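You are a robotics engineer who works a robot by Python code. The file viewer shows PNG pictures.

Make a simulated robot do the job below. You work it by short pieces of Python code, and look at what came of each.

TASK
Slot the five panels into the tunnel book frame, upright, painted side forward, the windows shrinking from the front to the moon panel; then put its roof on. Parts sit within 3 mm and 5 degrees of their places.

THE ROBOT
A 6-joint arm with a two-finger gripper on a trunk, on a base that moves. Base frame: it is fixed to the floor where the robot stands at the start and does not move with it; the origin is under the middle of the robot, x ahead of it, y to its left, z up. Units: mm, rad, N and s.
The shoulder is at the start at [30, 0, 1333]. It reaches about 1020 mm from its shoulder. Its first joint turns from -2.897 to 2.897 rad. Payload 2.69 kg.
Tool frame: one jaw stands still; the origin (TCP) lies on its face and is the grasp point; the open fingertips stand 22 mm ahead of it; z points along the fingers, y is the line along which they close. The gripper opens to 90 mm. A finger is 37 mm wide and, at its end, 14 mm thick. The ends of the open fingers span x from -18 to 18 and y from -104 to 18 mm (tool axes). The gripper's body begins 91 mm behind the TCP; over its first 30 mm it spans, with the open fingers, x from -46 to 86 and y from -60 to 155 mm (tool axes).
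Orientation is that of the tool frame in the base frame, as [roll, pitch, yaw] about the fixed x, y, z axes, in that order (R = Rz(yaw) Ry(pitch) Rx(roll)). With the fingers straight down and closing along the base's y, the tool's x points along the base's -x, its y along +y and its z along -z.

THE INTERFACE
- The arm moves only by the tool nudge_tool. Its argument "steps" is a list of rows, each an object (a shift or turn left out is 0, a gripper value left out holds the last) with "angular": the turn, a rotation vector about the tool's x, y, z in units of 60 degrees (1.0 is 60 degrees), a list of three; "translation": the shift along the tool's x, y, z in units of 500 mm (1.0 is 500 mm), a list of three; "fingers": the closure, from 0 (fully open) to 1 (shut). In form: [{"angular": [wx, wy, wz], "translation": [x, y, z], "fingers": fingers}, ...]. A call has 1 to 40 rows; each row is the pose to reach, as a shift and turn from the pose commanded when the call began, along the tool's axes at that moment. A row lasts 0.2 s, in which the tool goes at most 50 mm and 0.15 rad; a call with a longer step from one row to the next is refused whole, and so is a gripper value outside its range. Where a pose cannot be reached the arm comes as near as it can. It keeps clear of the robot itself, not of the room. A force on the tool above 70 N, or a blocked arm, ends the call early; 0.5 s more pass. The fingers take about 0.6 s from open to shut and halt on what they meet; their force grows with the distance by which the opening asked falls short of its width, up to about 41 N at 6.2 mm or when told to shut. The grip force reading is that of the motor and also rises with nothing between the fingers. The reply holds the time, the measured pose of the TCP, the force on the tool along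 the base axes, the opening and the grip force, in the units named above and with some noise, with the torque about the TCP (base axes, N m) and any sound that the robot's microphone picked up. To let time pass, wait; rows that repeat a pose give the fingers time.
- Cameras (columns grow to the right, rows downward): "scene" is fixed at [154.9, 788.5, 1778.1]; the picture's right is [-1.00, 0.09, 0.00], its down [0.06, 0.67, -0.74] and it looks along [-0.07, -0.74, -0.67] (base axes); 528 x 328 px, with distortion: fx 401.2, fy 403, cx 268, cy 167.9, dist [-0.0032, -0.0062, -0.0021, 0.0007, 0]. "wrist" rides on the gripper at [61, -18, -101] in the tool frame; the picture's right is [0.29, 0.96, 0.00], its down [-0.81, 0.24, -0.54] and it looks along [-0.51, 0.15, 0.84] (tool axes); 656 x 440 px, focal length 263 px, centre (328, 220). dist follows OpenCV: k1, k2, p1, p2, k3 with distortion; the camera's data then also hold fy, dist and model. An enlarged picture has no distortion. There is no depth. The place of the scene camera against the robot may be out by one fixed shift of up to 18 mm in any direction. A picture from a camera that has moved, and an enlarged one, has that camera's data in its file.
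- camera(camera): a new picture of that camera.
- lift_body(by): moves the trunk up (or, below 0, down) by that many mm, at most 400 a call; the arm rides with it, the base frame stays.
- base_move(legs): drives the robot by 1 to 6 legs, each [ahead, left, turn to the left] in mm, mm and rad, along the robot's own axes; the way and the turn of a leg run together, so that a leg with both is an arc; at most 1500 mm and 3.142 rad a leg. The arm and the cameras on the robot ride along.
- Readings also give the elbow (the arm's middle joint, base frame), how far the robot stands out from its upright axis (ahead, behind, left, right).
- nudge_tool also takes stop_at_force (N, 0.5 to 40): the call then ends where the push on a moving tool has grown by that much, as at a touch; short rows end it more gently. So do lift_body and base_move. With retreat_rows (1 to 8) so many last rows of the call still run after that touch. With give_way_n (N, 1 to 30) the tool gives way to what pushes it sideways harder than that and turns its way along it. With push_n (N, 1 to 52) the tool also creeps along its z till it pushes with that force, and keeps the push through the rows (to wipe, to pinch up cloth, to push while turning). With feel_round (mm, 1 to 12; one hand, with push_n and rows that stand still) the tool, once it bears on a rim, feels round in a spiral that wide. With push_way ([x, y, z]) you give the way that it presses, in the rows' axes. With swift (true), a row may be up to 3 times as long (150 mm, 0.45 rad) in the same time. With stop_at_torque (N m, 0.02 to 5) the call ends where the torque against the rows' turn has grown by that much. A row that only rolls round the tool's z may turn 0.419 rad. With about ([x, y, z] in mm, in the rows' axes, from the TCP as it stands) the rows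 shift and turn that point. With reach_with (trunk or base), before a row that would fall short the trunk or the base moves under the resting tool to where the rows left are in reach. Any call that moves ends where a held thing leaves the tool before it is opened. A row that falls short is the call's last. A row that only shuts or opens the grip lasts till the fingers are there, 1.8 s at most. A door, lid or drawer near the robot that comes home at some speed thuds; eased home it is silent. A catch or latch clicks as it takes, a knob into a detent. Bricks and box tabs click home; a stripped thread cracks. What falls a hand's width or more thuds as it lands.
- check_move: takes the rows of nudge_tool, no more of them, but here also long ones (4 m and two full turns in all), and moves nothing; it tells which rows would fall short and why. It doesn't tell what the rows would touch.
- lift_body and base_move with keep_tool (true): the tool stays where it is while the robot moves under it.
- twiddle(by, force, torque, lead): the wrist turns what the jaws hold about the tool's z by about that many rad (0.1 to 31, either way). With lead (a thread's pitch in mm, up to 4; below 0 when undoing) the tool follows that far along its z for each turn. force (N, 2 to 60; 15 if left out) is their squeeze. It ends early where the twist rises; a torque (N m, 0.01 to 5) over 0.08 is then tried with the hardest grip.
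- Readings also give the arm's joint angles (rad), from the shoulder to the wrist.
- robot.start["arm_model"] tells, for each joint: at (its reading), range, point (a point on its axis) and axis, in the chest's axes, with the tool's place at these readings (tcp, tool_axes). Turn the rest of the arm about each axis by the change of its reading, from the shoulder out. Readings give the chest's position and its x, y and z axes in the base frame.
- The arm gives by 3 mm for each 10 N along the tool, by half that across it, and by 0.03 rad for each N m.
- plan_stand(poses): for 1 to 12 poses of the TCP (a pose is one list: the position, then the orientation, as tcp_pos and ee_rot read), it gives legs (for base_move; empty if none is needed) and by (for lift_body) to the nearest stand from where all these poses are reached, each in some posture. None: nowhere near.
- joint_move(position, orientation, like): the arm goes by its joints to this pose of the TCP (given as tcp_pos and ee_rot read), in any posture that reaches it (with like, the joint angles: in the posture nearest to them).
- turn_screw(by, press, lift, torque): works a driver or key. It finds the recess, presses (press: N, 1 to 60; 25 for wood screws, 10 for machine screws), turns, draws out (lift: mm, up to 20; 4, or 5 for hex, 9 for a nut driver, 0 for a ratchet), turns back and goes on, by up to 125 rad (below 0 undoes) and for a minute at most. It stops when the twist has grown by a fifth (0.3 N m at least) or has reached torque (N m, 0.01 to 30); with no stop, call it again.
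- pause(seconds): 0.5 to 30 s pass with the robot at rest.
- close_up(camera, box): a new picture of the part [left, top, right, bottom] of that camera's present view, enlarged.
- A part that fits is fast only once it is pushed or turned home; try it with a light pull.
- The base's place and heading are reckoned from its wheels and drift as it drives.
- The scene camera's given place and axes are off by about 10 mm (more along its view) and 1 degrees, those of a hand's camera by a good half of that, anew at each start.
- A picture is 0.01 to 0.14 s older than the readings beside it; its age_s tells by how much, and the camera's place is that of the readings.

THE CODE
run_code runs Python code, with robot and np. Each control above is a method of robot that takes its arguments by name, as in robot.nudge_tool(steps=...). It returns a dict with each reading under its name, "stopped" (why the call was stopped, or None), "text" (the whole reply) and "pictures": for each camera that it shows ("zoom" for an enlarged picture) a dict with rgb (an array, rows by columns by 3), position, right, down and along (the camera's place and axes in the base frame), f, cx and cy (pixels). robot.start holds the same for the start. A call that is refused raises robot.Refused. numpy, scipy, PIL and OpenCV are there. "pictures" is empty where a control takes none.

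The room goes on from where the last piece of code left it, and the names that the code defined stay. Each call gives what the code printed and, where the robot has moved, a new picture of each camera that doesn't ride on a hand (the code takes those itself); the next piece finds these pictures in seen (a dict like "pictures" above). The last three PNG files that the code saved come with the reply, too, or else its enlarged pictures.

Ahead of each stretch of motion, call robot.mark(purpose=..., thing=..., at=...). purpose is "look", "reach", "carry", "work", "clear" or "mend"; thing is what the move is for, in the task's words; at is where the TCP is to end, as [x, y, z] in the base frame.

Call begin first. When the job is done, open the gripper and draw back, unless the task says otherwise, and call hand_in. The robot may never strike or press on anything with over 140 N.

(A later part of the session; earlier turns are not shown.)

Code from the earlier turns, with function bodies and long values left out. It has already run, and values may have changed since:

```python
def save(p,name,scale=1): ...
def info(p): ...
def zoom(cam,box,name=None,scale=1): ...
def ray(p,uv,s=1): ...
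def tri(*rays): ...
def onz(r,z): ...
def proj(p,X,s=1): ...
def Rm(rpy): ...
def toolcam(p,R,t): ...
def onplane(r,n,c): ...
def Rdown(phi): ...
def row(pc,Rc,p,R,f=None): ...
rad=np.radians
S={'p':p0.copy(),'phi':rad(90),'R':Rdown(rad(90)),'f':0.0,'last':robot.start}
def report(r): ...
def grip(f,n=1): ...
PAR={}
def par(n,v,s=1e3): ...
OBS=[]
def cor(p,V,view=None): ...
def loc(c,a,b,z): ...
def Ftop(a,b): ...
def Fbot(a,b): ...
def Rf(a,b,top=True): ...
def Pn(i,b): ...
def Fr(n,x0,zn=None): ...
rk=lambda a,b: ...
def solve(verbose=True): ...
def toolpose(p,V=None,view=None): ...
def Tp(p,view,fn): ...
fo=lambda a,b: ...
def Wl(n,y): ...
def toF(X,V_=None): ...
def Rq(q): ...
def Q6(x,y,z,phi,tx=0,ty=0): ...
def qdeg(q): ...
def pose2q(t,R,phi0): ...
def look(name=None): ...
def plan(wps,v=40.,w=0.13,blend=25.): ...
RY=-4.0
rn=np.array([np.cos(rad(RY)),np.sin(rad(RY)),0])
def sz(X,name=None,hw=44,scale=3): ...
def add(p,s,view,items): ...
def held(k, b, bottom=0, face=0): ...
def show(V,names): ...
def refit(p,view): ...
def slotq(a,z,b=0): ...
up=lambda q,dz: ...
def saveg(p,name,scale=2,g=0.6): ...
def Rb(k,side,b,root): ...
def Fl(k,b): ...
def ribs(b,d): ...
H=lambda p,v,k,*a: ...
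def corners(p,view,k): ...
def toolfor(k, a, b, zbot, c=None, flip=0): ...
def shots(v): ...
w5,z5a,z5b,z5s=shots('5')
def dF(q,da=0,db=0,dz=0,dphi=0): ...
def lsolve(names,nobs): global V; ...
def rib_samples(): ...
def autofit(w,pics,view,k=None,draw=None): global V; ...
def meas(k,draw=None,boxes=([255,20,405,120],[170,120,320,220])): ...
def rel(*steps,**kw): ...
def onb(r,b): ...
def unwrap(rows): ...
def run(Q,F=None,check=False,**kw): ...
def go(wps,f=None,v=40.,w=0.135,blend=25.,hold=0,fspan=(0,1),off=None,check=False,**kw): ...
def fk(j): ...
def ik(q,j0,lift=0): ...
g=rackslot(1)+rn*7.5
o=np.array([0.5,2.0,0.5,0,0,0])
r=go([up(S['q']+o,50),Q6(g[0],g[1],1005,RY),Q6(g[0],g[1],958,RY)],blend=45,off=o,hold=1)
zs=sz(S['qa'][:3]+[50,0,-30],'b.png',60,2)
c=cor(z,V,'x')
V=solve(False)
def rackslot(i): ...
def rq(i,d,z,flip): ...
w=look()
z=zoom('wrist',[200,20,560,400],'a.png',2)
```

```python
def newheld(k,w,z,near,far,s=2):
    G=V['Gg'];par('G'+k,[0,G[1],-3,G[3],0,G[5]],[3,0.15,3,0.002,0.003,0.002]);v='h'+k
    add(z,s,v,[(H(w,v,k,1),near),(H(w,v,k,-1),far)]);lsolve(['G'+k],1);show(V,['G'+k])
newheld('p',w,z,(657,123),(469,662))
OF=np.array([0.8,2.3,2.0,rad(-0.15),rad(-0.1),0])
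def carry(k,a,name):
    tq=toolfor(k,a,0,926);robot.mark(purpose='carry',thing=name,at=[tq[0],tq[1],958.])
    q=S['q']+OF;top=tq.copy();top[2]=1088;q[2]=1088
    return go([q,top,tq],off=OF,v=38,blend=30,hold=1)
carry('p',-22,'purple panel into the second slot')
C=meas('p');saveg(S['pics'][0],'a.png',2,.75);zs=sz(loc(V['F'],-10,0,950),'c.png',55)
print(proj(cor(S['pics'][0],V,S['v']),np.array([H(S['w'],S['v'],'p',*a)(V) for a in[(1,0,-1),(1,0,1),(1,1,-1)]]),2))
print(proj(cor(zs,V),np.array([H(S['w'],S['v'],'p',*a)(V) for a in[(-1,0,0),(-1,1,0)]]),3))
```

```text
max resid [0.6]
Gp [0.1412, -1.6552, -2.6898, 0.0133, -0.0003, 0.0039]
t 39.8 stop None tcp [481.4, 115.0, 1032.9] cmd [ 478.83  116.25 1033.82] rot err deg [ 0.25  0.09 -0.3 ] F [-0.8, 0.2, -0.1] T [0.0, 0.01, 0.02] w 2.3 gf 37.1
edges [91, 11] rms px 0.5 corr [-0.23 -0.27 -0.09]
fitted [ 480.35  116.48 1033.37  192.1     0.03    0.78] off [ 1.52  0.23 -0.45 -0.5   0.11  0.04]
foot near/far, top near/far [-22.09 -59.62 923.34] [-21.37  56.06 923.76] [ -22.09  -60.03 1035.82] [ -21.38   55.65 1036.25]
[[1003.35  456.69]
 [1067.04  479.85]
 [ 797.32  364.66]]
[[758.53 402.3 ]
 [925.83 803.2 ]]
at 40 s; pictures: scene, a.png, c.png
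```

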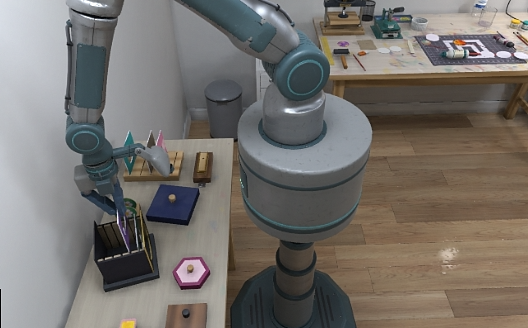

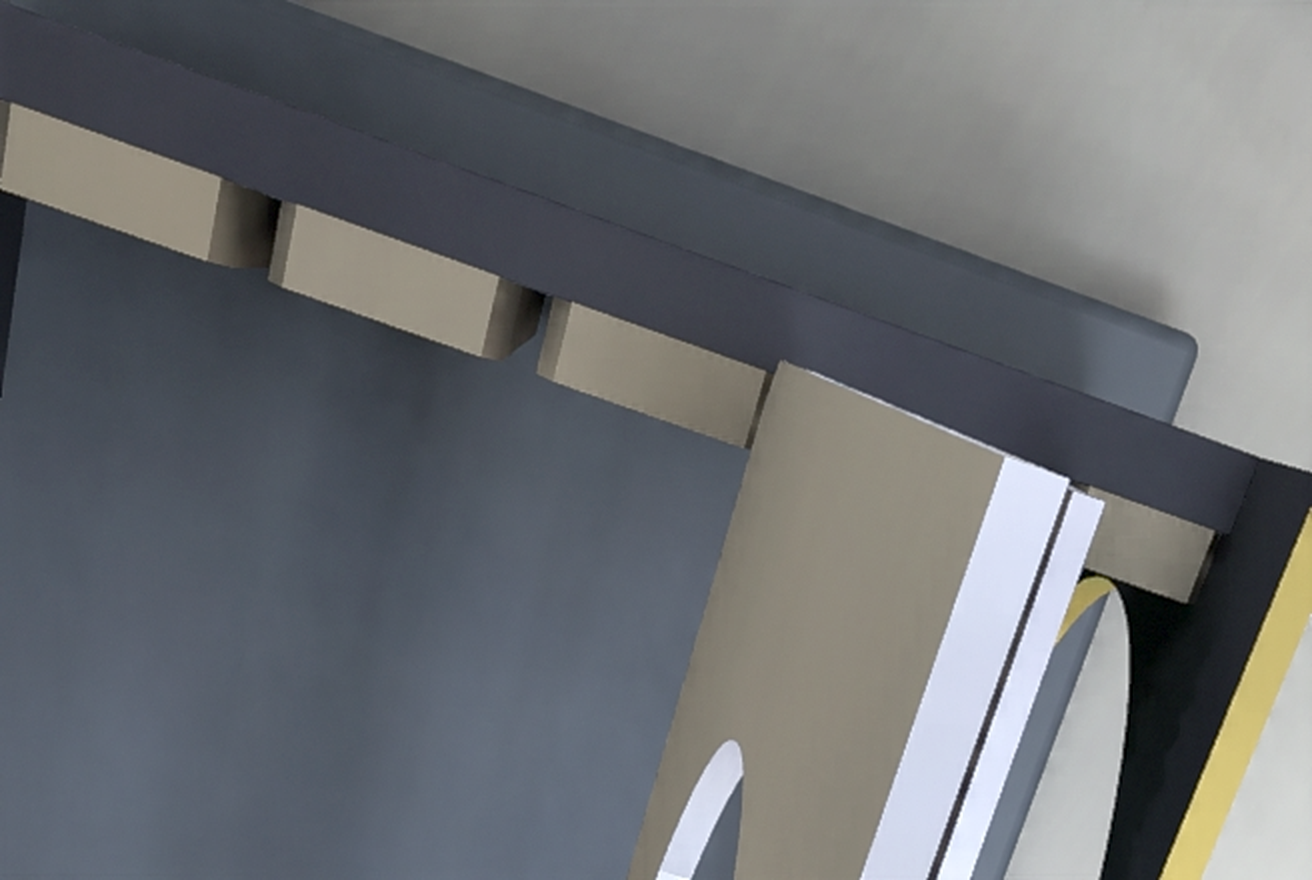

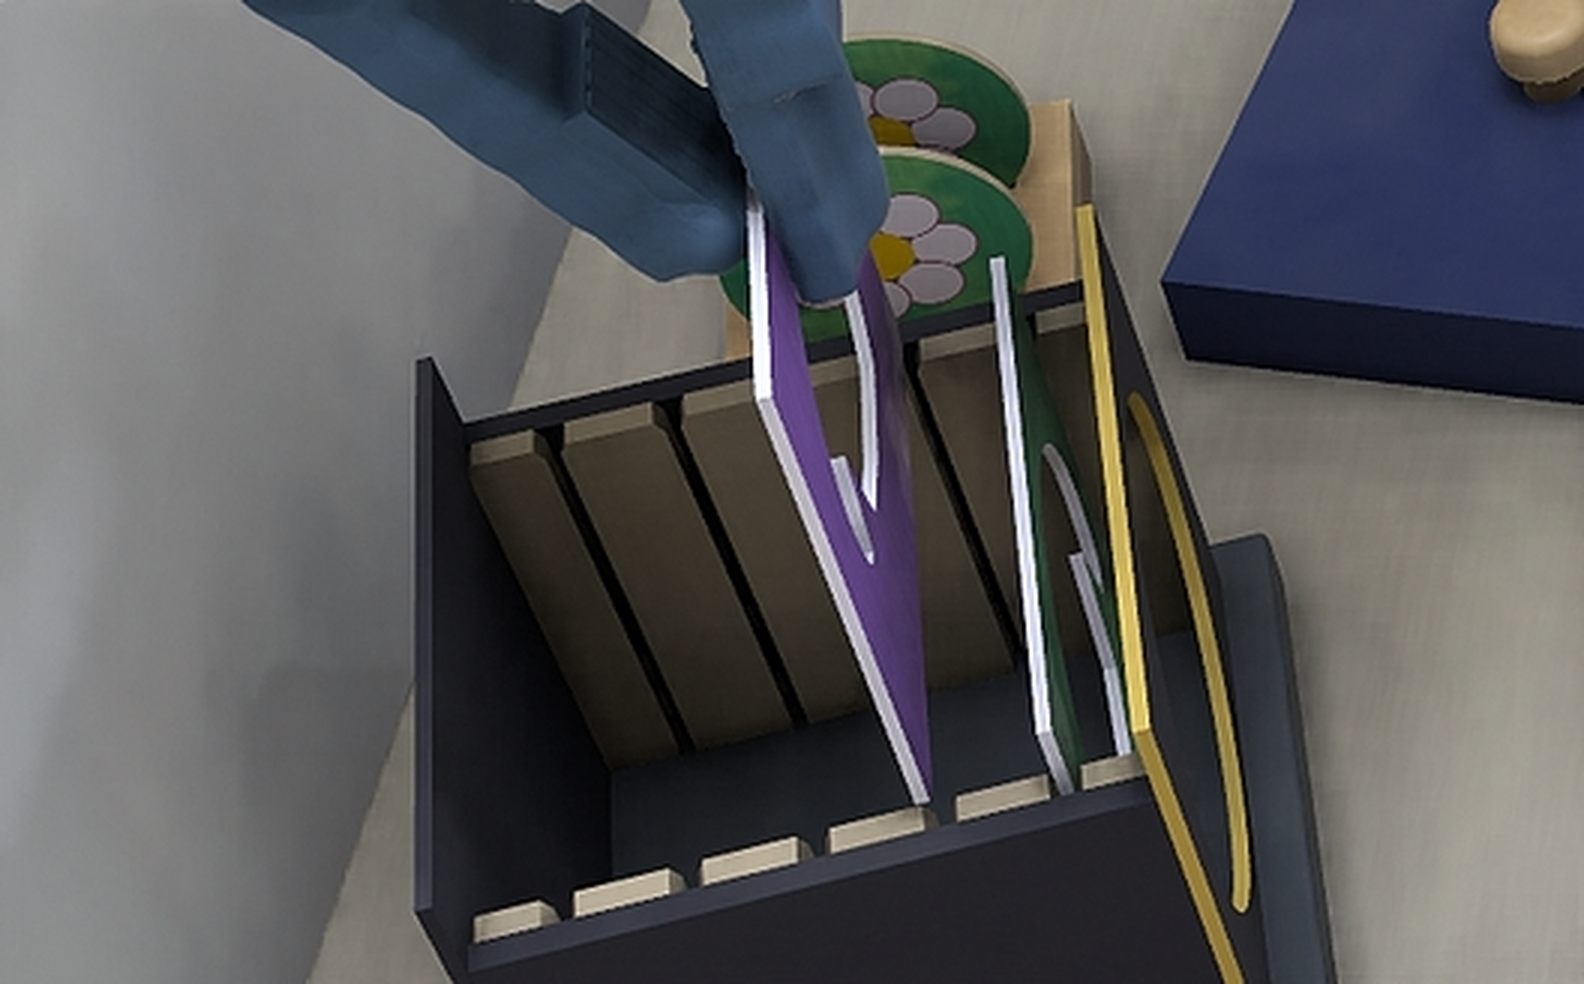

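```python
def refitF(zs,pts,s=3,extra=[]):
    add(zs,s,None,[(Ftop(*k),uv) for k,uv in pts.items()]+extra);lsolve(['F'],1);show(V,['F'])
refitF(zs,{(-1,-1):(1086,207),(-1,1):(1142,731),(1,-1):(424,359),(1,1):(423,909)},extra=ribs(1,{(3,1):((799,863),(798,836)),(5,1):((542,927),(542,900)),(1,1):((1049,801),(1047,775))}))
def refitG(k,zs,wn,sn):
    w,v=S['w'],S['v'];autofit(w,S['pics'],v,k);refit(w,v);PAR['G'+k][2]=np.array([3,.2,3,.02,.005,.003])
    add(S['pics'][0],2,v,[(H(w,v,k,*a),u) for a,u in zip([(1,0,-1),(1,0,1),(1,1,-1)],wn)])
    add(zs,3,None,[(H(w,v,k,*a),u) for a,u in zip([(-1,0,0),(-1,1,0)],sn)])
    i=[j for j,o in enumerate(OBS) if o[2]=='h'+k][0];OBS.append(OBS.pop(i))
    lsolve(['G'+k],3);show(V,['G'+k]);corners(w,v,k)
    c=cor(zs,V);print('scene only: top far',onb(ray(c,sn[0],3),57),'foot far',onb(ray(c,sn[1],3),57))
refitG('p',zs,[(1006,456),(1069,479),(782,361)],[(765,401),(921,802)])
```

```text
max resid [1.9]
F [502.4931, 122.6897, 0.2186]
edges [91, 11] rms px 0.49 corr [-0.24 -0.95 -0.07]
fitted [ 480.06  115.62 1033.38  192.39    0.02    0.78] off [ 1.23 -0.63 -0.44 -0.21  0.1   0.04]
max resid [0.5, 1.9, 1.7]
Gp [0.1661, -1.5867, -2.2148, 0.0256, -0.0016, 0.0052]
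top_near [ -22.25  -60.05 1035.29]
top_far [ -21.38   55.63 1035.85]
bot_near [-20.86 -59.51 922.81]
bot_far [-19.99  56.17 923.38]
scene only: top far [ -21.81   57.12 1036.96] foot far [-20.    57.11 924.78]
at 40 s; pictures: none, as the robot has not moved
```

```python
def errs(C,a): return (C[0,0]+C[1,0])/2-a,(C[0,1]+C[1,1])/2
def slide(k,a,C,zend=960.5,gain=0.7):
    ea,eb=errs(C,a);ta,tb=errs(C[2:],a);dz=zend-S['qa'][2];d0=917-C[:2,2].mean()
    q=S['q'];P=[q,dF(q,-gain*ea,-gain*eb,d0/2),dF(q,-gain*ea,-gain*eb,d0-6),dF(q,-gain*ta,-gain*tb,dz)]
    zs_=np.array([p[2] for p in P]);st=[1,2,2,2,2.5,3,4];
    n=int(np.ceil((-dz-sum(st)-5)/5));st+= [(-dz-sum(st)-5)/n]*n+[3,2]
    Q=[np.array([np.interp(-(q[2]-d),-zs_,np.array(P)[:,j]) for j in range(6)]) for d in np.cumsum(st)]
    return run(Q,stop_at_force=7)
go([toolfor('p',-22,0,923.2)],v=2,hold=1)
C=meas('p');ea,eb=errs(C,-22);print(ea,eb)
if abs(ea)<1.2 and abs(eb)<1.2:
    slide('p',-22,C);C=meas('p','a.png')
zs=sz(loc(V['F'],-10,0,930),'c.png',55,2)
```

```text
t 40.7 stop None tcp [480.4, 116.8, 1034.0] cmd [ 478.15  118.34 1033.95] rot err deg [-0.04  0.   -0.33] F [0.5, -0.3, 0.1] T [0.0, 0.01, 0.01] w 2.3 gf 37.0
edges [91, 15] rms px 0.52 corr [-0.38  0.08 -1.54]
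fitted [ 479.74  118.84 1033.59  192.7    -0.52    1.45] off [ 1.59  0.5  -0.36 -0.33 -0.01  0.08]
foot near/far, top near/far [-21.62 -57.01 923.37] [-21.39  58.67 923.18] [ -21.52  -56.82 1035.86] [ -21.28   58.86 1035.66]
0.4947591721076279 0.8303395780686245
t 42.5 stop stopped in row 6: the force on the tool changed by as much as was asked; the commanded pose now lies on the row's line, as far along as the tool got tcp [481.6, 115.8, 1027.2] cmd [ 477.94  117.7  1029.06] rot err deg [ 0.1   0.15 -0.44] F [-0.8, 2.7, -1.1] T [0.24, 0.05, 0.01] w 2.3 gf 37.2
    ["stopped in row 6: the force on the tool changed by as much as was asked; the commanded pose now lies on the row's line, as far along as the tool got"]
edges [84, 4] rms px 0.57 corr [-0.78 -0.98 -2.04]
fitted [ 480.23  117.11 1027.13  192.71   -0.33    1.56] off [ 2.29 -0.59 -1.92 -0.32  0.18  0.19]
foot near/far, top near/far [-21.66 -58.41 916.71] [-21.43  57.28 916.93] [ -21.41  -58.62 1029.19] [ -21.18   57.06 1029.42]
at 42 s; pictures: scene, a.png, c.png
```

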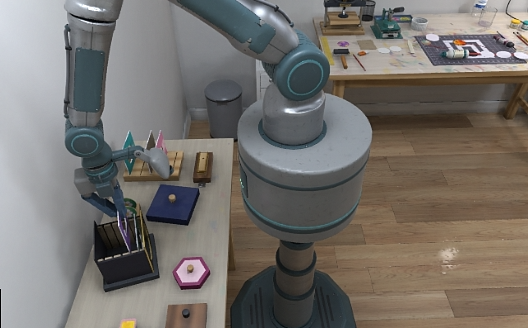

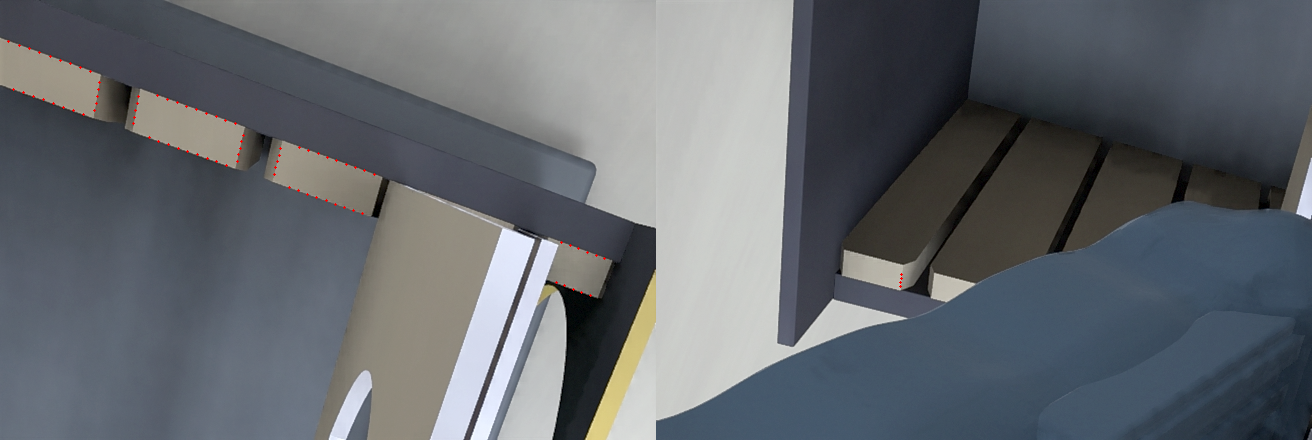

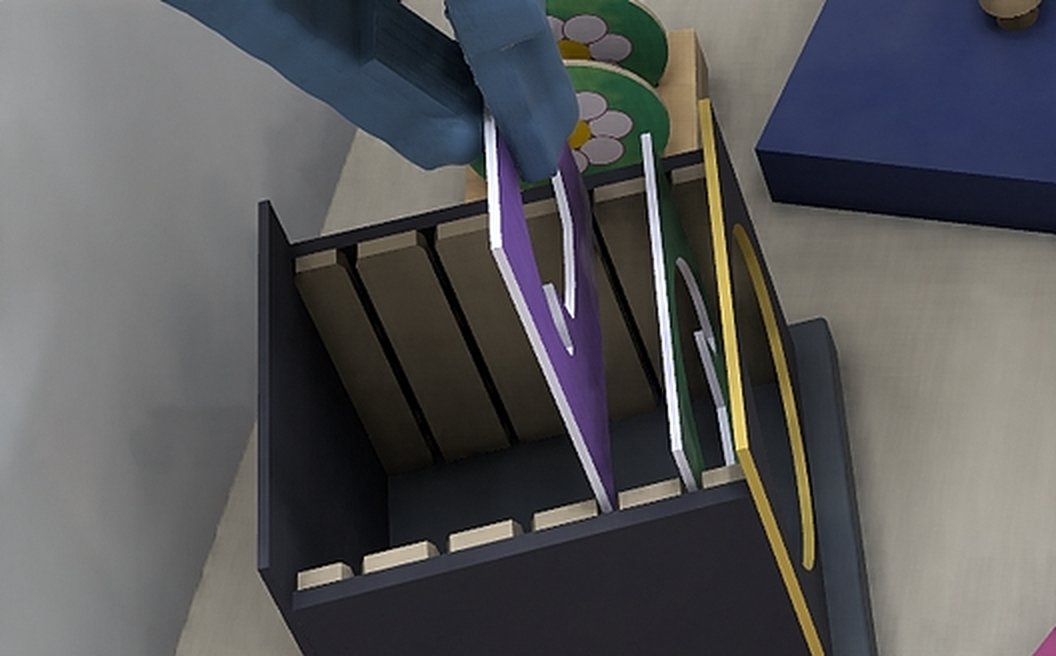

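```python
rel((-0.4,1.2,-3),(-0.6,1.3,959-S['qa'][2]),v=5,blend=1.5,stop_at_force=9);C=meas('p','a.png')
zs=sz(loc(V['F'],-10,0,930),'c.png',50,2)
```

```text
t 46.0 stop None tcp [479.7, 116.2, 958.2] cmd [477.07 118.84 960.92] rot err deg [ 0.08 -0.26 -0.33] F [3.0, -2.7, 2.8] T [0.03, -0.07, -0.19] w 2.3 gf 37.2
edges [69, 0] rms px 0.61 corr [-0.35 -1.7  -0.05]
fitted [478.95 118.19 959.54 192.95  -0.49   1.16] off [ 1.88 -0.65 -1.38 -0.09  0.03 -0.21]
foot near/far, top near/far [-21.74 -57.52 849.36] [-21.99  58.17 849.11] [-22.2  -57.28 961.85] [-22.45  58.41 961.6 ]
at 46 s; pictures: scene, a.png, c.png
```

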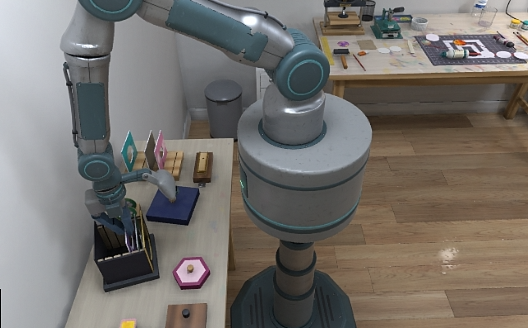

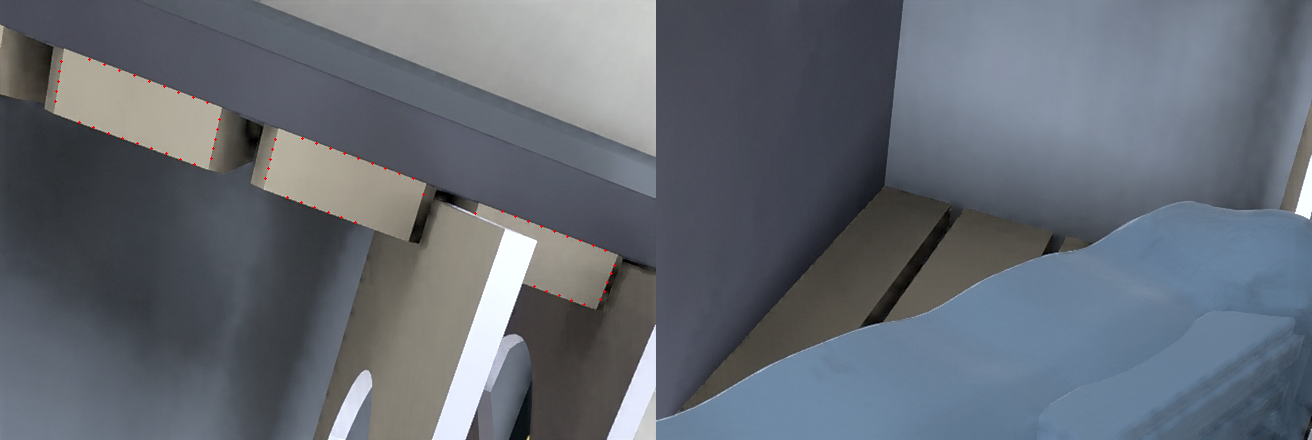

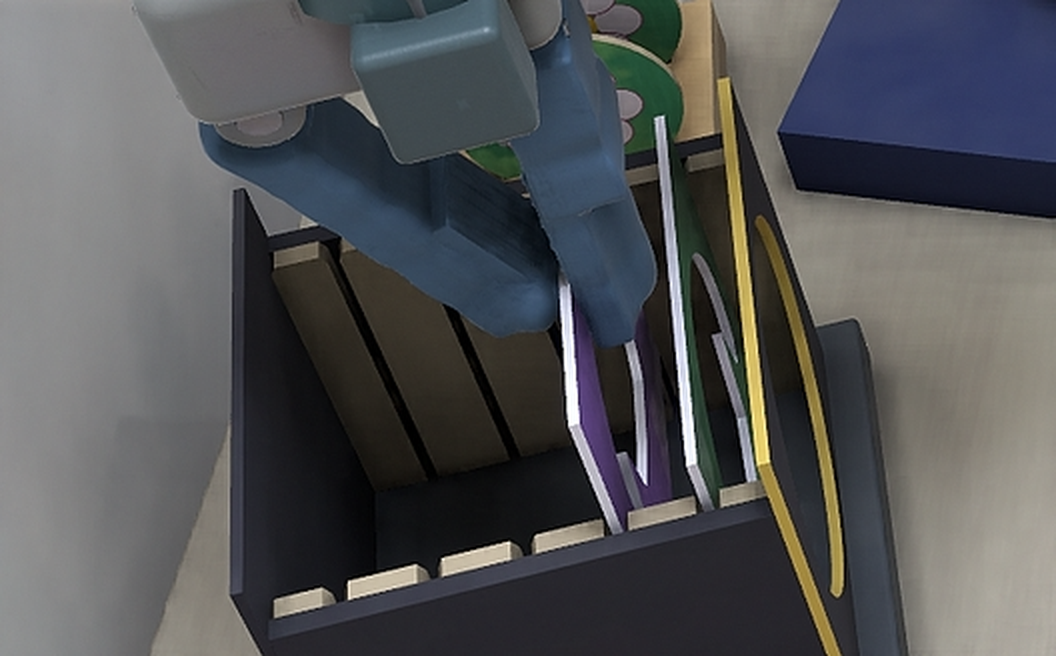

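```python
rel((0.3,-0.6,-7.5),v=3,stop_at_force=8)
robot.mark(purpose='clear',thing='purple panel',at=list((S['q']+S['off'])[:3]))
rel((-0.6,0,0),f=0.885,fspan=(0,0),hold=2)
def seatcheck(aa,name='c.png'):
    zs=sz(loc(V['F'],0,0,925),name,50,3)
    for a in aa: print(a,proj(cor(zs,V),np.array([loc(V['F'],a,b,936.8) for b in(-57.8,57.8)]),3).round().tolist())
    print('frame',proj(cor(zs,V),np.array([Ftop(*k)(V) for k in[(-1,-1),(-1,1),(1,-1),(1,1)]]),3).round().tolist());return zs
zs=seatcheck([-44,-22])
```

```text
t 47.3 stop None tcp [479.6, 118.1, 950.4] cmd [477.5  118.32 953.42] rot err deg [-0.1  -0.01 -0.33] F [-0.5, -0.5, -0.1] T [-0.01, 0.03, -0.12] w 2.3 gf 37.1
t 48.3 stop None tcp [479.3, 118.4, 950.8] cmd [476.91 118.19 953.42] rot err deg [-0.1  -0.01 -0.33] F [-1.7, -0.1, -0.3] T [0.01, 0.05, -0.03] w 9.7 gf 0.1
    ['mean force: [-0.69, 0.04, -0.33]']
-44 [[1036.0, 139.0], [1084.0, 661.0]]
-22 [[906.0, 169.0], [944.0, 696.0]]
frame [[1130.0, 85.0], [1192.0, 661.0], [404.0, 251.0], [402.0, 858.0]]
at 48 s; pictures: scene, c.png
```

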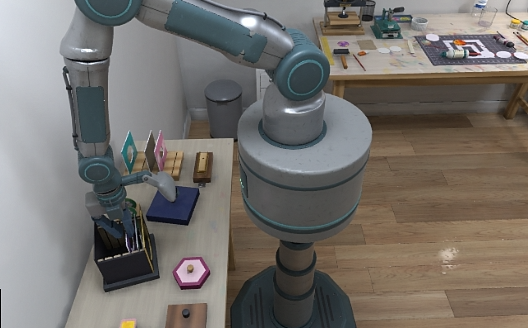

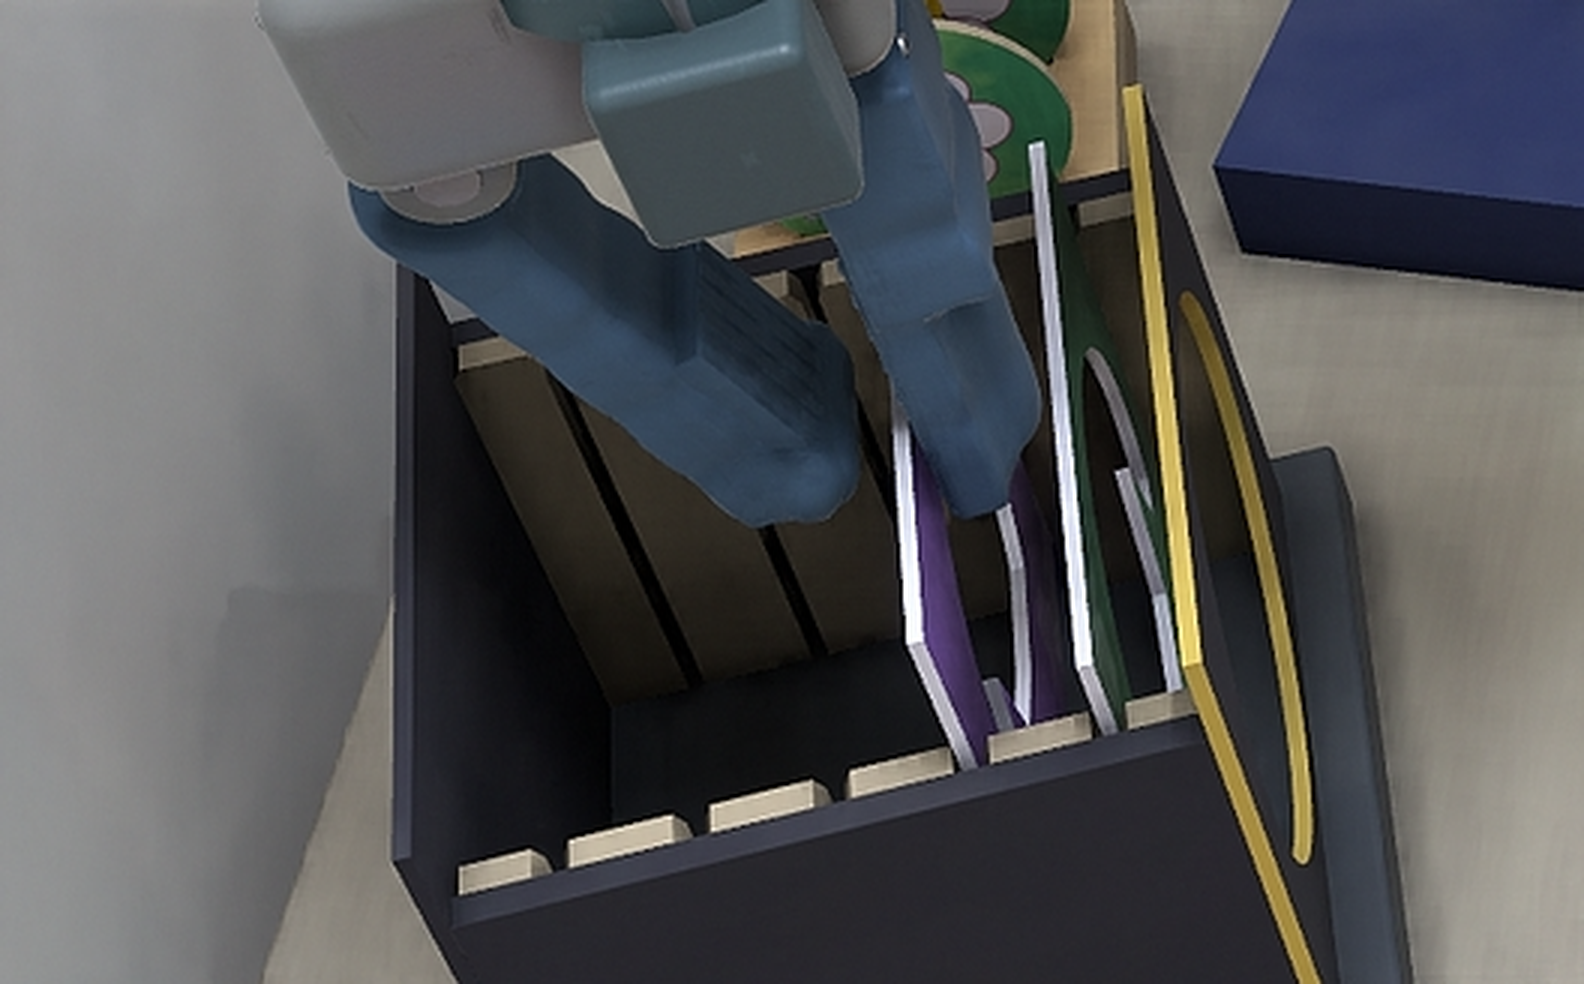

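```python
rel((-1.2,0,0),v=0.7,hold=1)
zs=seatcheck([-44,-22])
```

```text
t 49.5 stop None tcp [477.4, 117.4, 951.9] cmd [475.74 117.93 953.42] rot err deg [-0.1  -0.01 -0.33] F [0.3, 0.1, 0.0] T [-0.01, 0.01, -0.02] w 9.7 gf 0.1
-44 [[1036.0, 139.0], [1084.0, 661.0]]
-22 [[906.0, 169.0], [944.0, 696.0]]
frame [[1130.0, 85.0], [1192.0, 661.0], [404.0, 251.0], [402.0, 858.0]]
at 50 s; pictures: scene, c.png
```

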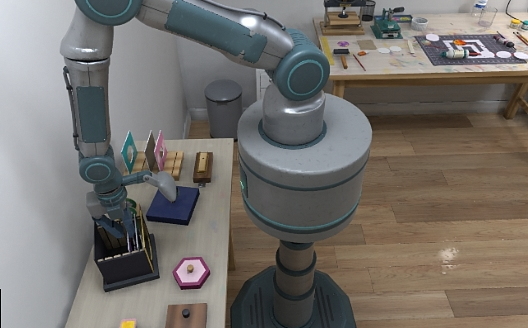

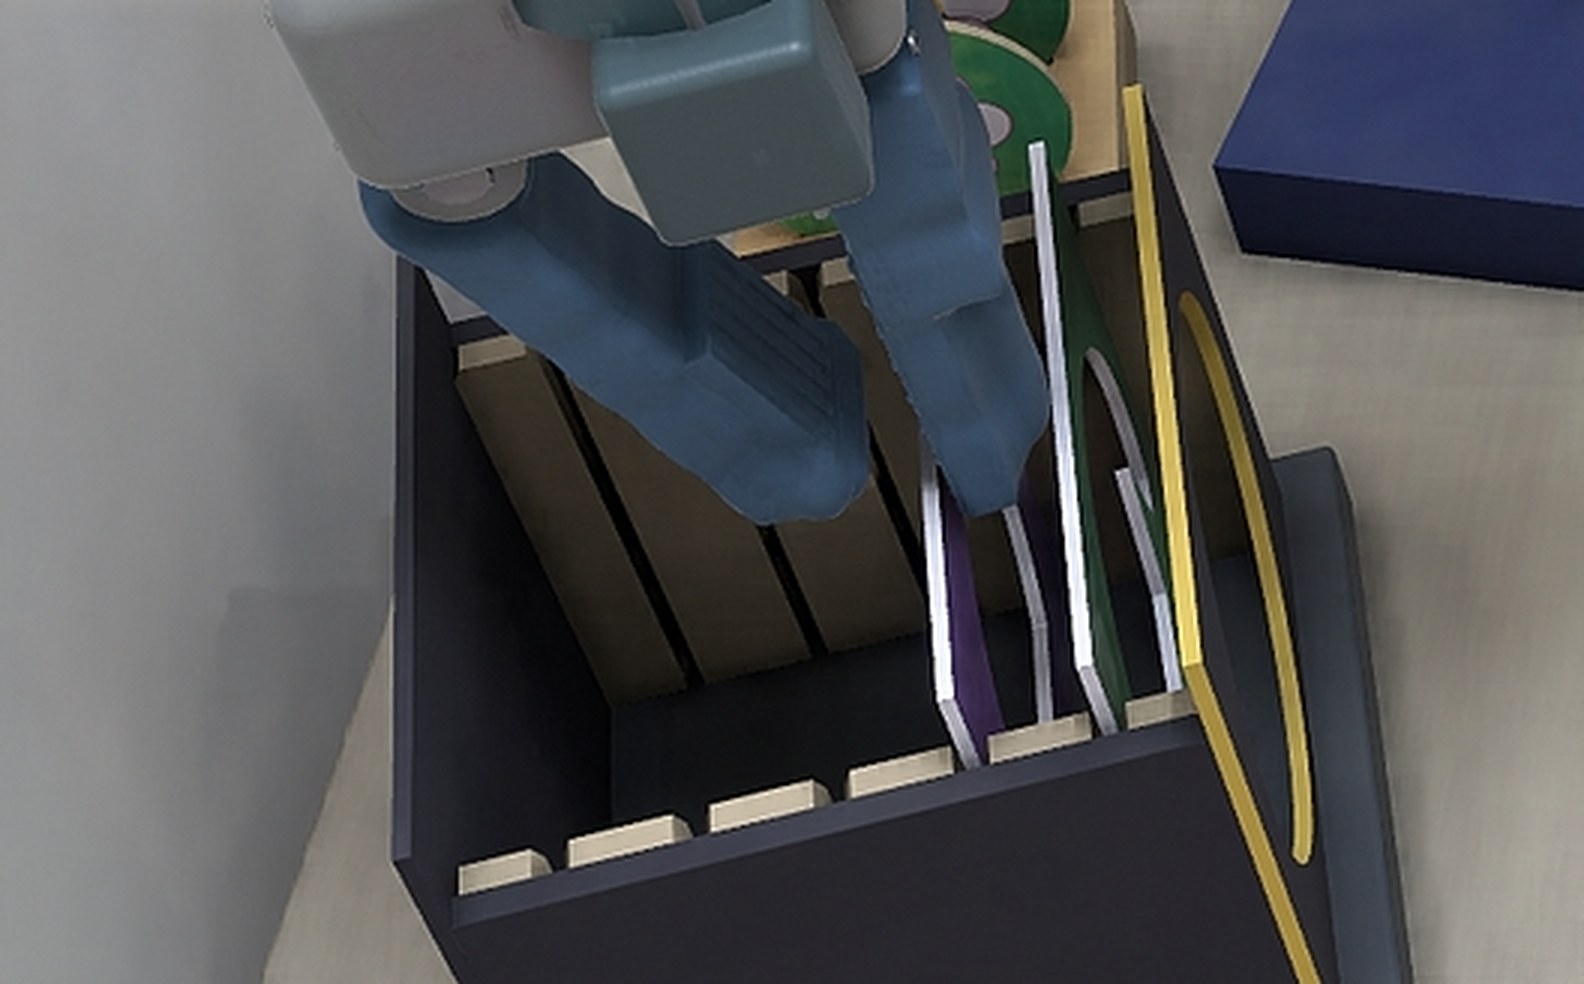

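```python
refitF(zs,{(-1,-1):(1132,87),(-1,1):(1191,663),(1,1):(402,859)},extra=ribs(1,{(3,1):((814,808),(813,779)),(5,1):((531,878),(531,849))}))
robot.mark(purpose='reach',thing='teal panel (third window)',at=list(rq(5,-3.1,925.3,0)[:3]))
o=np.array([0,0.5,-1.0,0,rad(.1),0])
r=go([up(S['q']+o,45),rq(5,-4,995,0),rq(5,-2,958,0)],blend=28,off=o,hold=1);print(r['stands out'])
w=look();z=zoom('wrist',[200,20,560,400],'a.png',2)
print(proj(cor(z,V,'x'),np.array([f(V) for f in[Pn(5,-1),Pn(5,1),Pn(3,-1),Pn(3,1),Pn(2,-1),Pn(2,1),rk(1,-1),rk(-1,-1)]]),2).round())
```

```text
max resid [0.9]
F [502.3373, 122.9937, 0.216]
t 53.6 stop None tcp [550.3, -277.6, 955.2] cmd [ 549.26 -276.08  959.  ] rot err deg [0.16 0.09 0.15] F [0.5, 0.7, -0.4] T [-0.04, -0.01, 0.01] w 9.7 gf 0.3
[614.0, 270.0, 270.0, 365.0]
actual [ 550.29 -276.22  956.4   176.22   -0.05    0.22] off [ 1.03 -0.14 -2.6   0.22  0.05  0.22]
[[ 620.  113.]
 [ 474.  571.]
 [ 982.  244.]
 [ 728.  629.]
 [1104.  288.]
 [ 818.  649.]
 [ 540.   54.]
 [1038.  238.]]
at 54 s; pictures: scene, a.png
```

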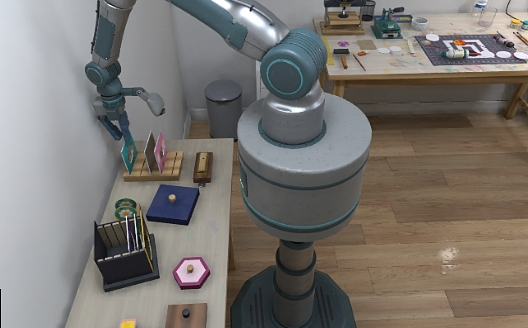

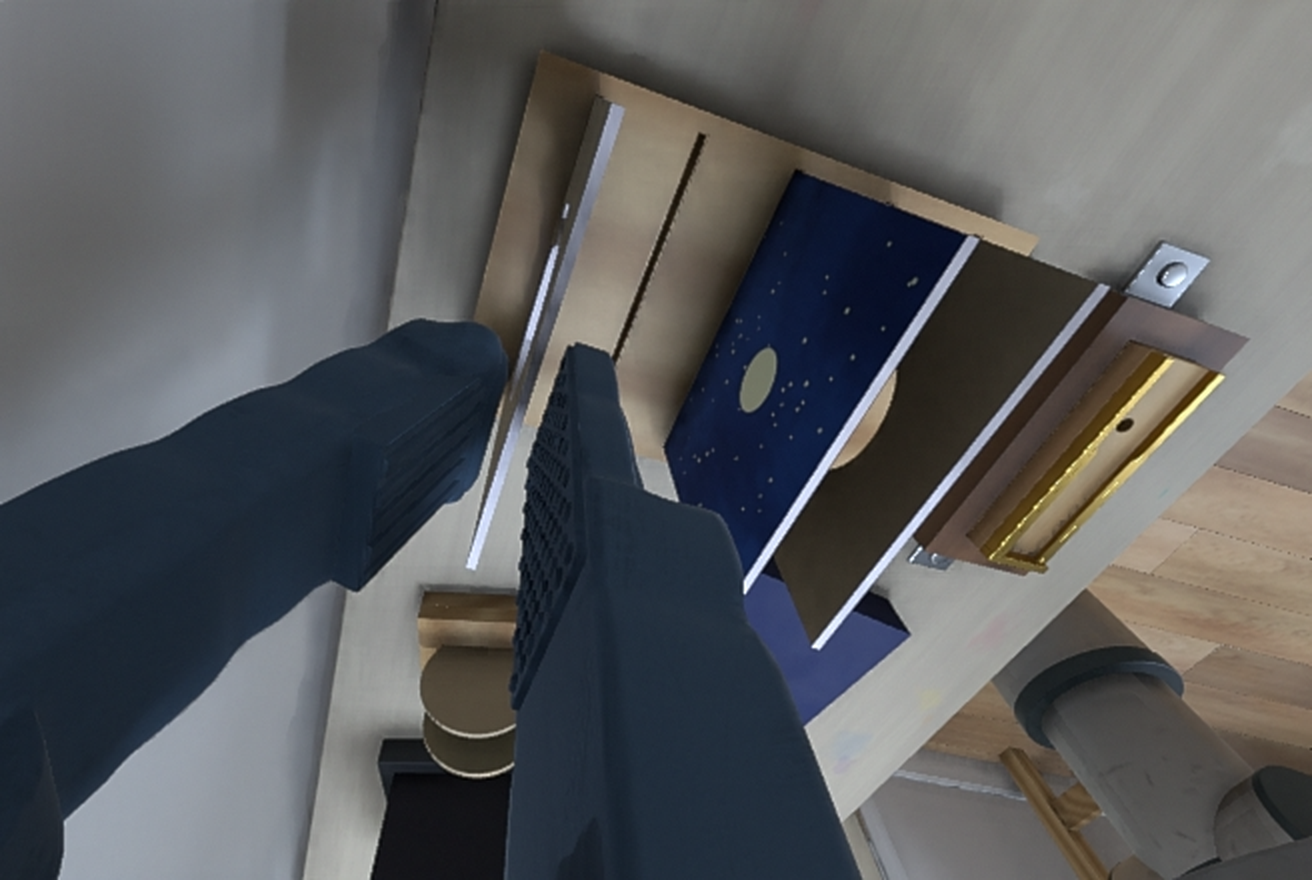

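```python
add(z,2,'t0',[(Pn(5,-1),(617,106)),(Pn(5,1),(471,569)),(Pn(3,-1),(974,237)),(rk(1,-1),(541,49)),(rk(-1,-1),(1038,235))])
lsolve(['vtt0','vrt0'],1);refit(w,'t0')
go([rq(5,-1.9,949,0),rq(5,-2.3,932,0),rq(5,-3.1,925.3,0)],v=9,blend=4)
grip(1.0)
w=look();z=zoom('wrist',[200,20,560,400],'a.png',2)
```

```text
max resid [5.1]
fitted [ 549.43 -275.36  956.96  176.22   -0.03    0.21] off [ 0.17  0.72 -2.04  0.22  0.07  0.21]
t 55.0 stop None tcp [549.6, -278.4, 926.2] cmd [ 548.   -276.23  927.34] rot err deg [ 0.06  0.01 -0.14] F [-0.5, -0.1, 0.5] T [-0.01, 0.0, 0.02] w 9.7 gf 0.0
t 55.8 stop None tcp [549.3, -278.0, 925.9] cmd [ 548.   -276.23  927.34] rot err deg [0.09 0.42 0.08] F [-1.1, -1.1, -0.2] T [-0.05, 0.17, 0.07] w 2.5 gf 37.2
    ['mean force: [-0.61, 0.1, 0.24]']
actual [ 549.36 -274.05  926.68  175.92    0.12    0.2 ] off [ 1.37  2.18 -0.66  0.14  0.19  0.41]
at 56 s; pictures: scene, a.png
```

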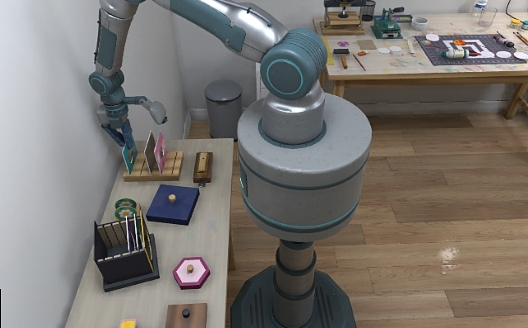

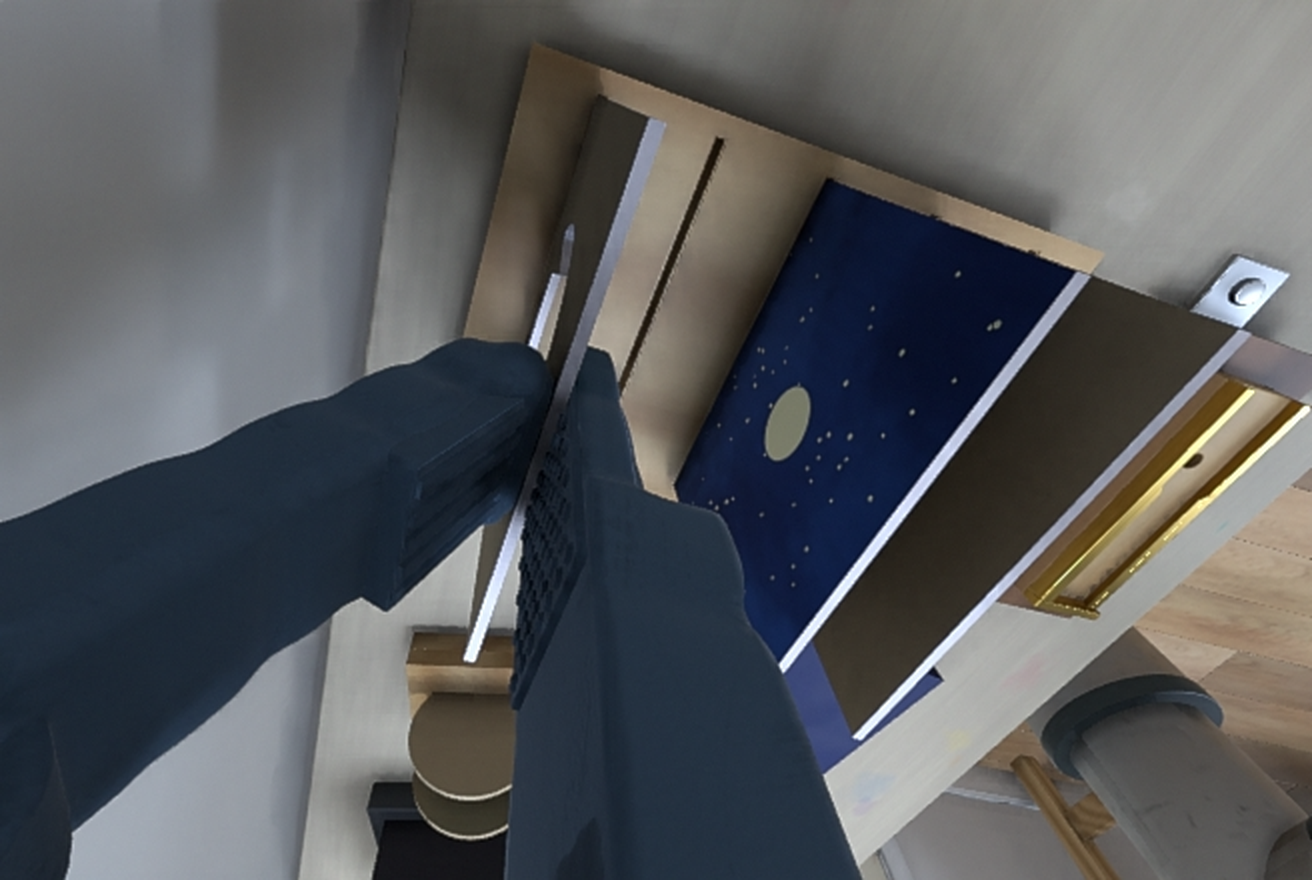

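```python
def newheld(k,w,z,near,far,s=2,tilt=0.022):
    par('G'+k,[0,-1.62,-2.5,tilt,-0.001,0.005],[3,0.15,3,0.002,0.003,0.002]);v='h'+k
    add(z,s,v,[(H(w,v,k,1),near),(H(w,v,k,-1),far)]);lsolve(['G'+k],1);show(V,['G'+k])
newheld('t',w,z,(658,121),(469,661))
OF=np.array([1.5,-0.3,-1.5,rad(-0.3),rad(0.05),rad(.05)])
carry('t',0,'teal panel into the third slot')
def hoverlook(k):
    C=meas(k);saveg(S['pics'][0],'a.png',2,.75);zs=sz(loc(V['F'],0,0,950),'c.png',55)
    print(proj(cor(S['pics'][0],V,S['v']),np.array([H(S['w'],S['v'],k,*a)(V) for a in[(1,0,-1),(1,0,1),(1,1,-1)]]),2).round().tolist())
    print(proj(cor(zs,V),np.array([H(S['w'],S['v'],k,*a)(V) for a in[(-1,0,0),(-1,1,0)]]),3).round().tolist())
    print('frame',proj(cor(zs,V),np.array([Ftop(*k)(V) for k in[(-1,-1),(-1,1),(1,-1),(1,1)]]),3).round().tolist());return zs
zs=hoverlook('t')
```

```text
max resid [0.4]
Gt [0.4008, -1.6374, -2.5653, 0.022, -0.0013, 0.0045]
t 60.8 stop None tcp [499.7, 122.1, 1036.3] cmd [ 499.1   123.31 1037.46] rot err deg [ 0.25 -0.05  0.01] F [0.6, -0.2, 0.4] T [0.0, 0.0, -0.02] w 2.5 gf 37.0
edges [102, 0] rms px 0.56 corr [-0.26 -1.23 -0.59]
fitted [ 499.66  122.98 1036.22  193.06   -0.15    0.97] off [ 0.56 -0.33 -1.24  0.13  0.24 -0.2 ]
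foot near/far, top near/far [  0.06 -57.38 926.13] [ -0.81  58.3  926.41] [  -0.49  -57.66 1038.61] [  -1.37   58.02 1038.9 ]
[[1007.0, 449.0], [1071.0, 472.0], [787.0, 358.0]]
[[677.0, 423.0], [851.0, 822.0]]
frame [[1128.0, 203.0], [1183.0, 725.0], [472.0, 352.0], [468.0, 901.0]]
at 61 s; pictures: scene, a.png, c.png
```

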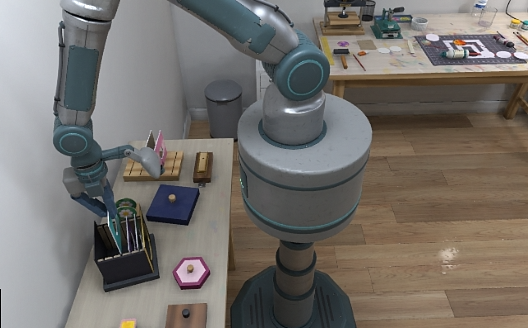

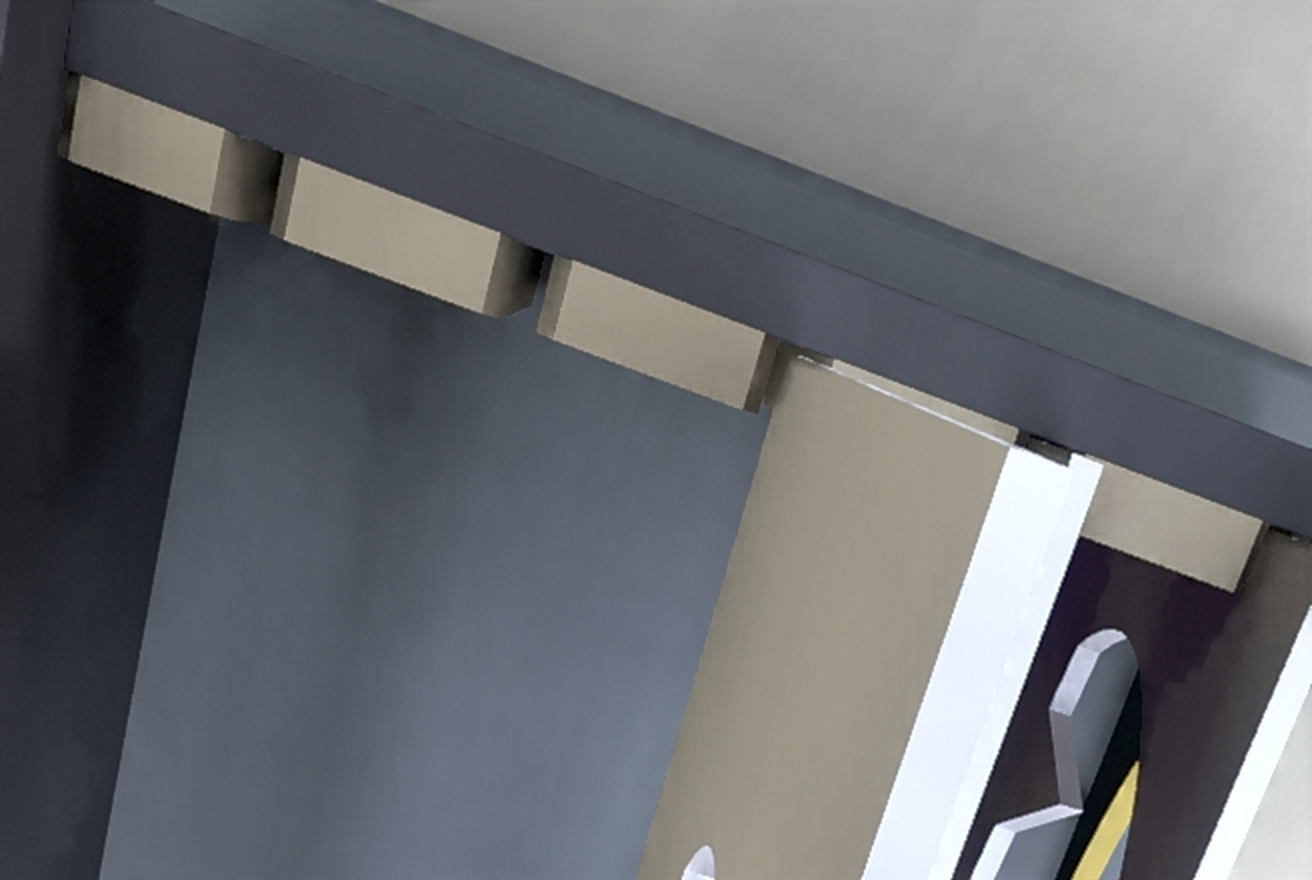

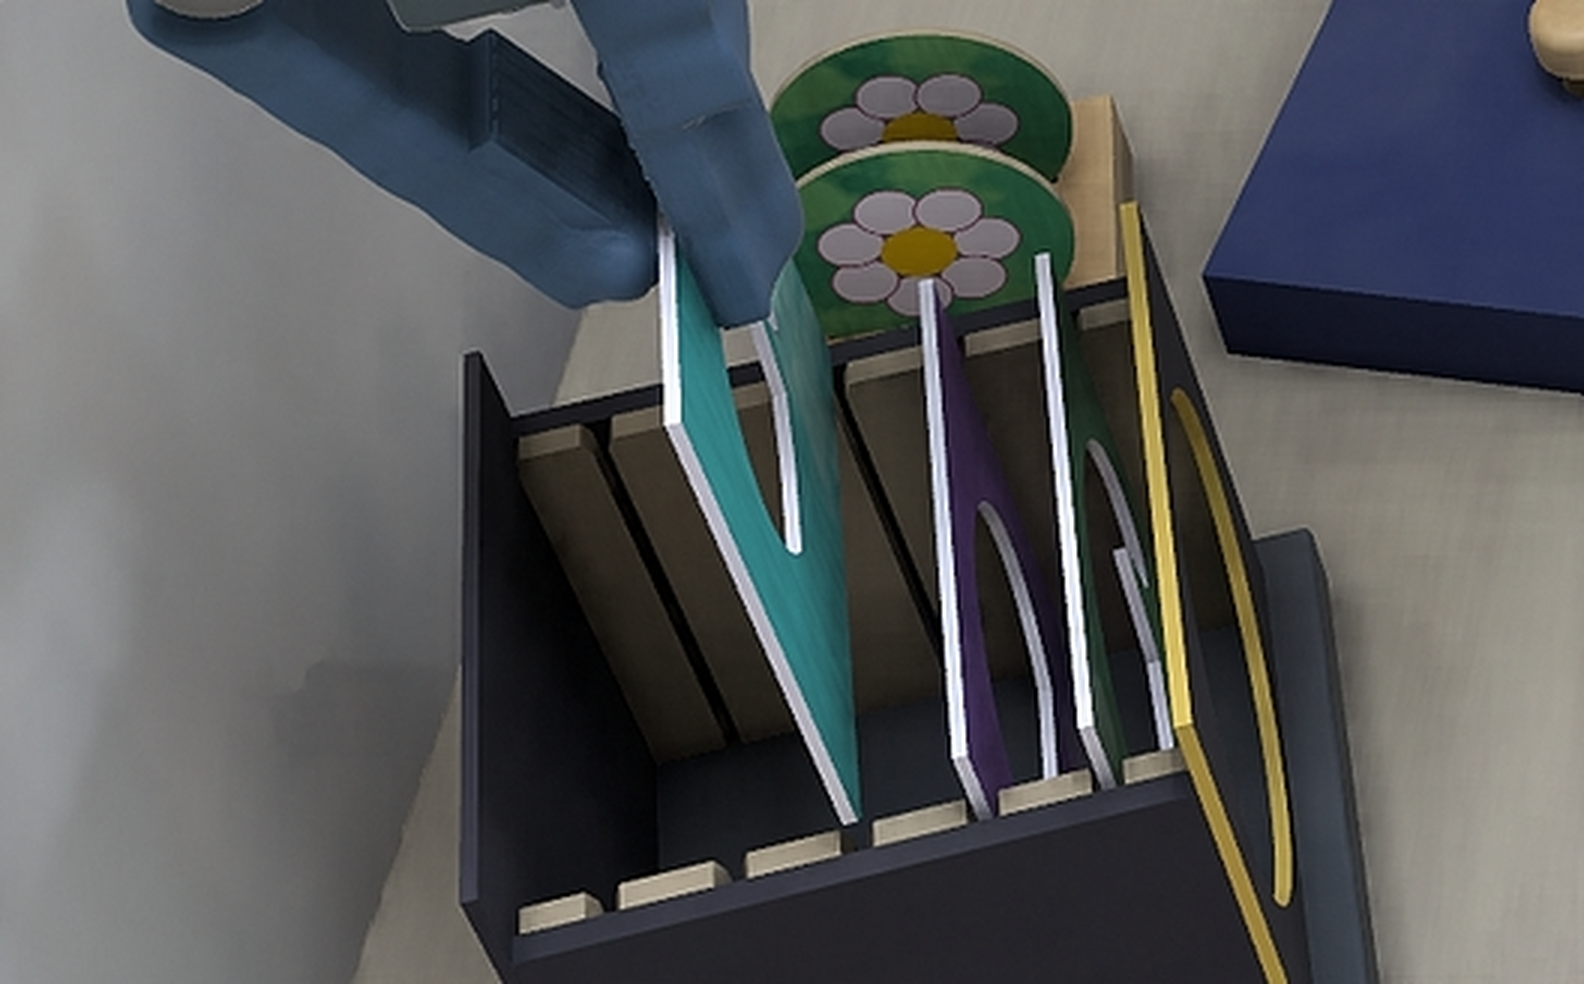

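```python
def slide(da0,db0,da1,db1,d0=-8,zend=953.,F=9):
    dz=zend-S['qa'][2];q=S['q'];P=np.array([q,dF(q,da0,db0,d0/2),dF(q,da0,db0,d0-6),dF(q,da1,db1,dz)])
    st=[1.5,2,2,2,2,2.5,3,4];n=int(np.ceil((-dz-sum(st)-5)/5));st+=[(-dz-sum(st)-5)/n]*n+[3,2]
    return run([np.array([np.interp(-(q[2]-d),-P[:,2],P[:,j]) for j in range(6)]) for d in np.cumsum(st)],stop_at_force=F)
r=slide(0.2,0,0.2,0);C=meas('t','a.png')
```

```text
t 65.8 stop None tcp [501.2, 122.3, 952.8] cmd [499.29 123.35 954.24] rot err deg [ 0.1  -0.14 -0.11] F [-0.7, -1.0, -0.2] T [-0.02, -0.03, -0.07] w 2.5 gf 36.5
edges [62, 0] rms px 0.69 corr [-0.59  0.59  0.12]
fitted [500.73 123.29 953.04 192.93  -0.37   1.03] off [ 1.44 -0.07 -1.2   0.    0.02 -0.13]
foot near/far, top near/far [  0.83 -57.7  843.15] [  0.21  57.98 843.03] [  0.49 -57.59 955.64] [ -0.12  58.09 955.52]
at 66 s; pictures: scene, a.png
```

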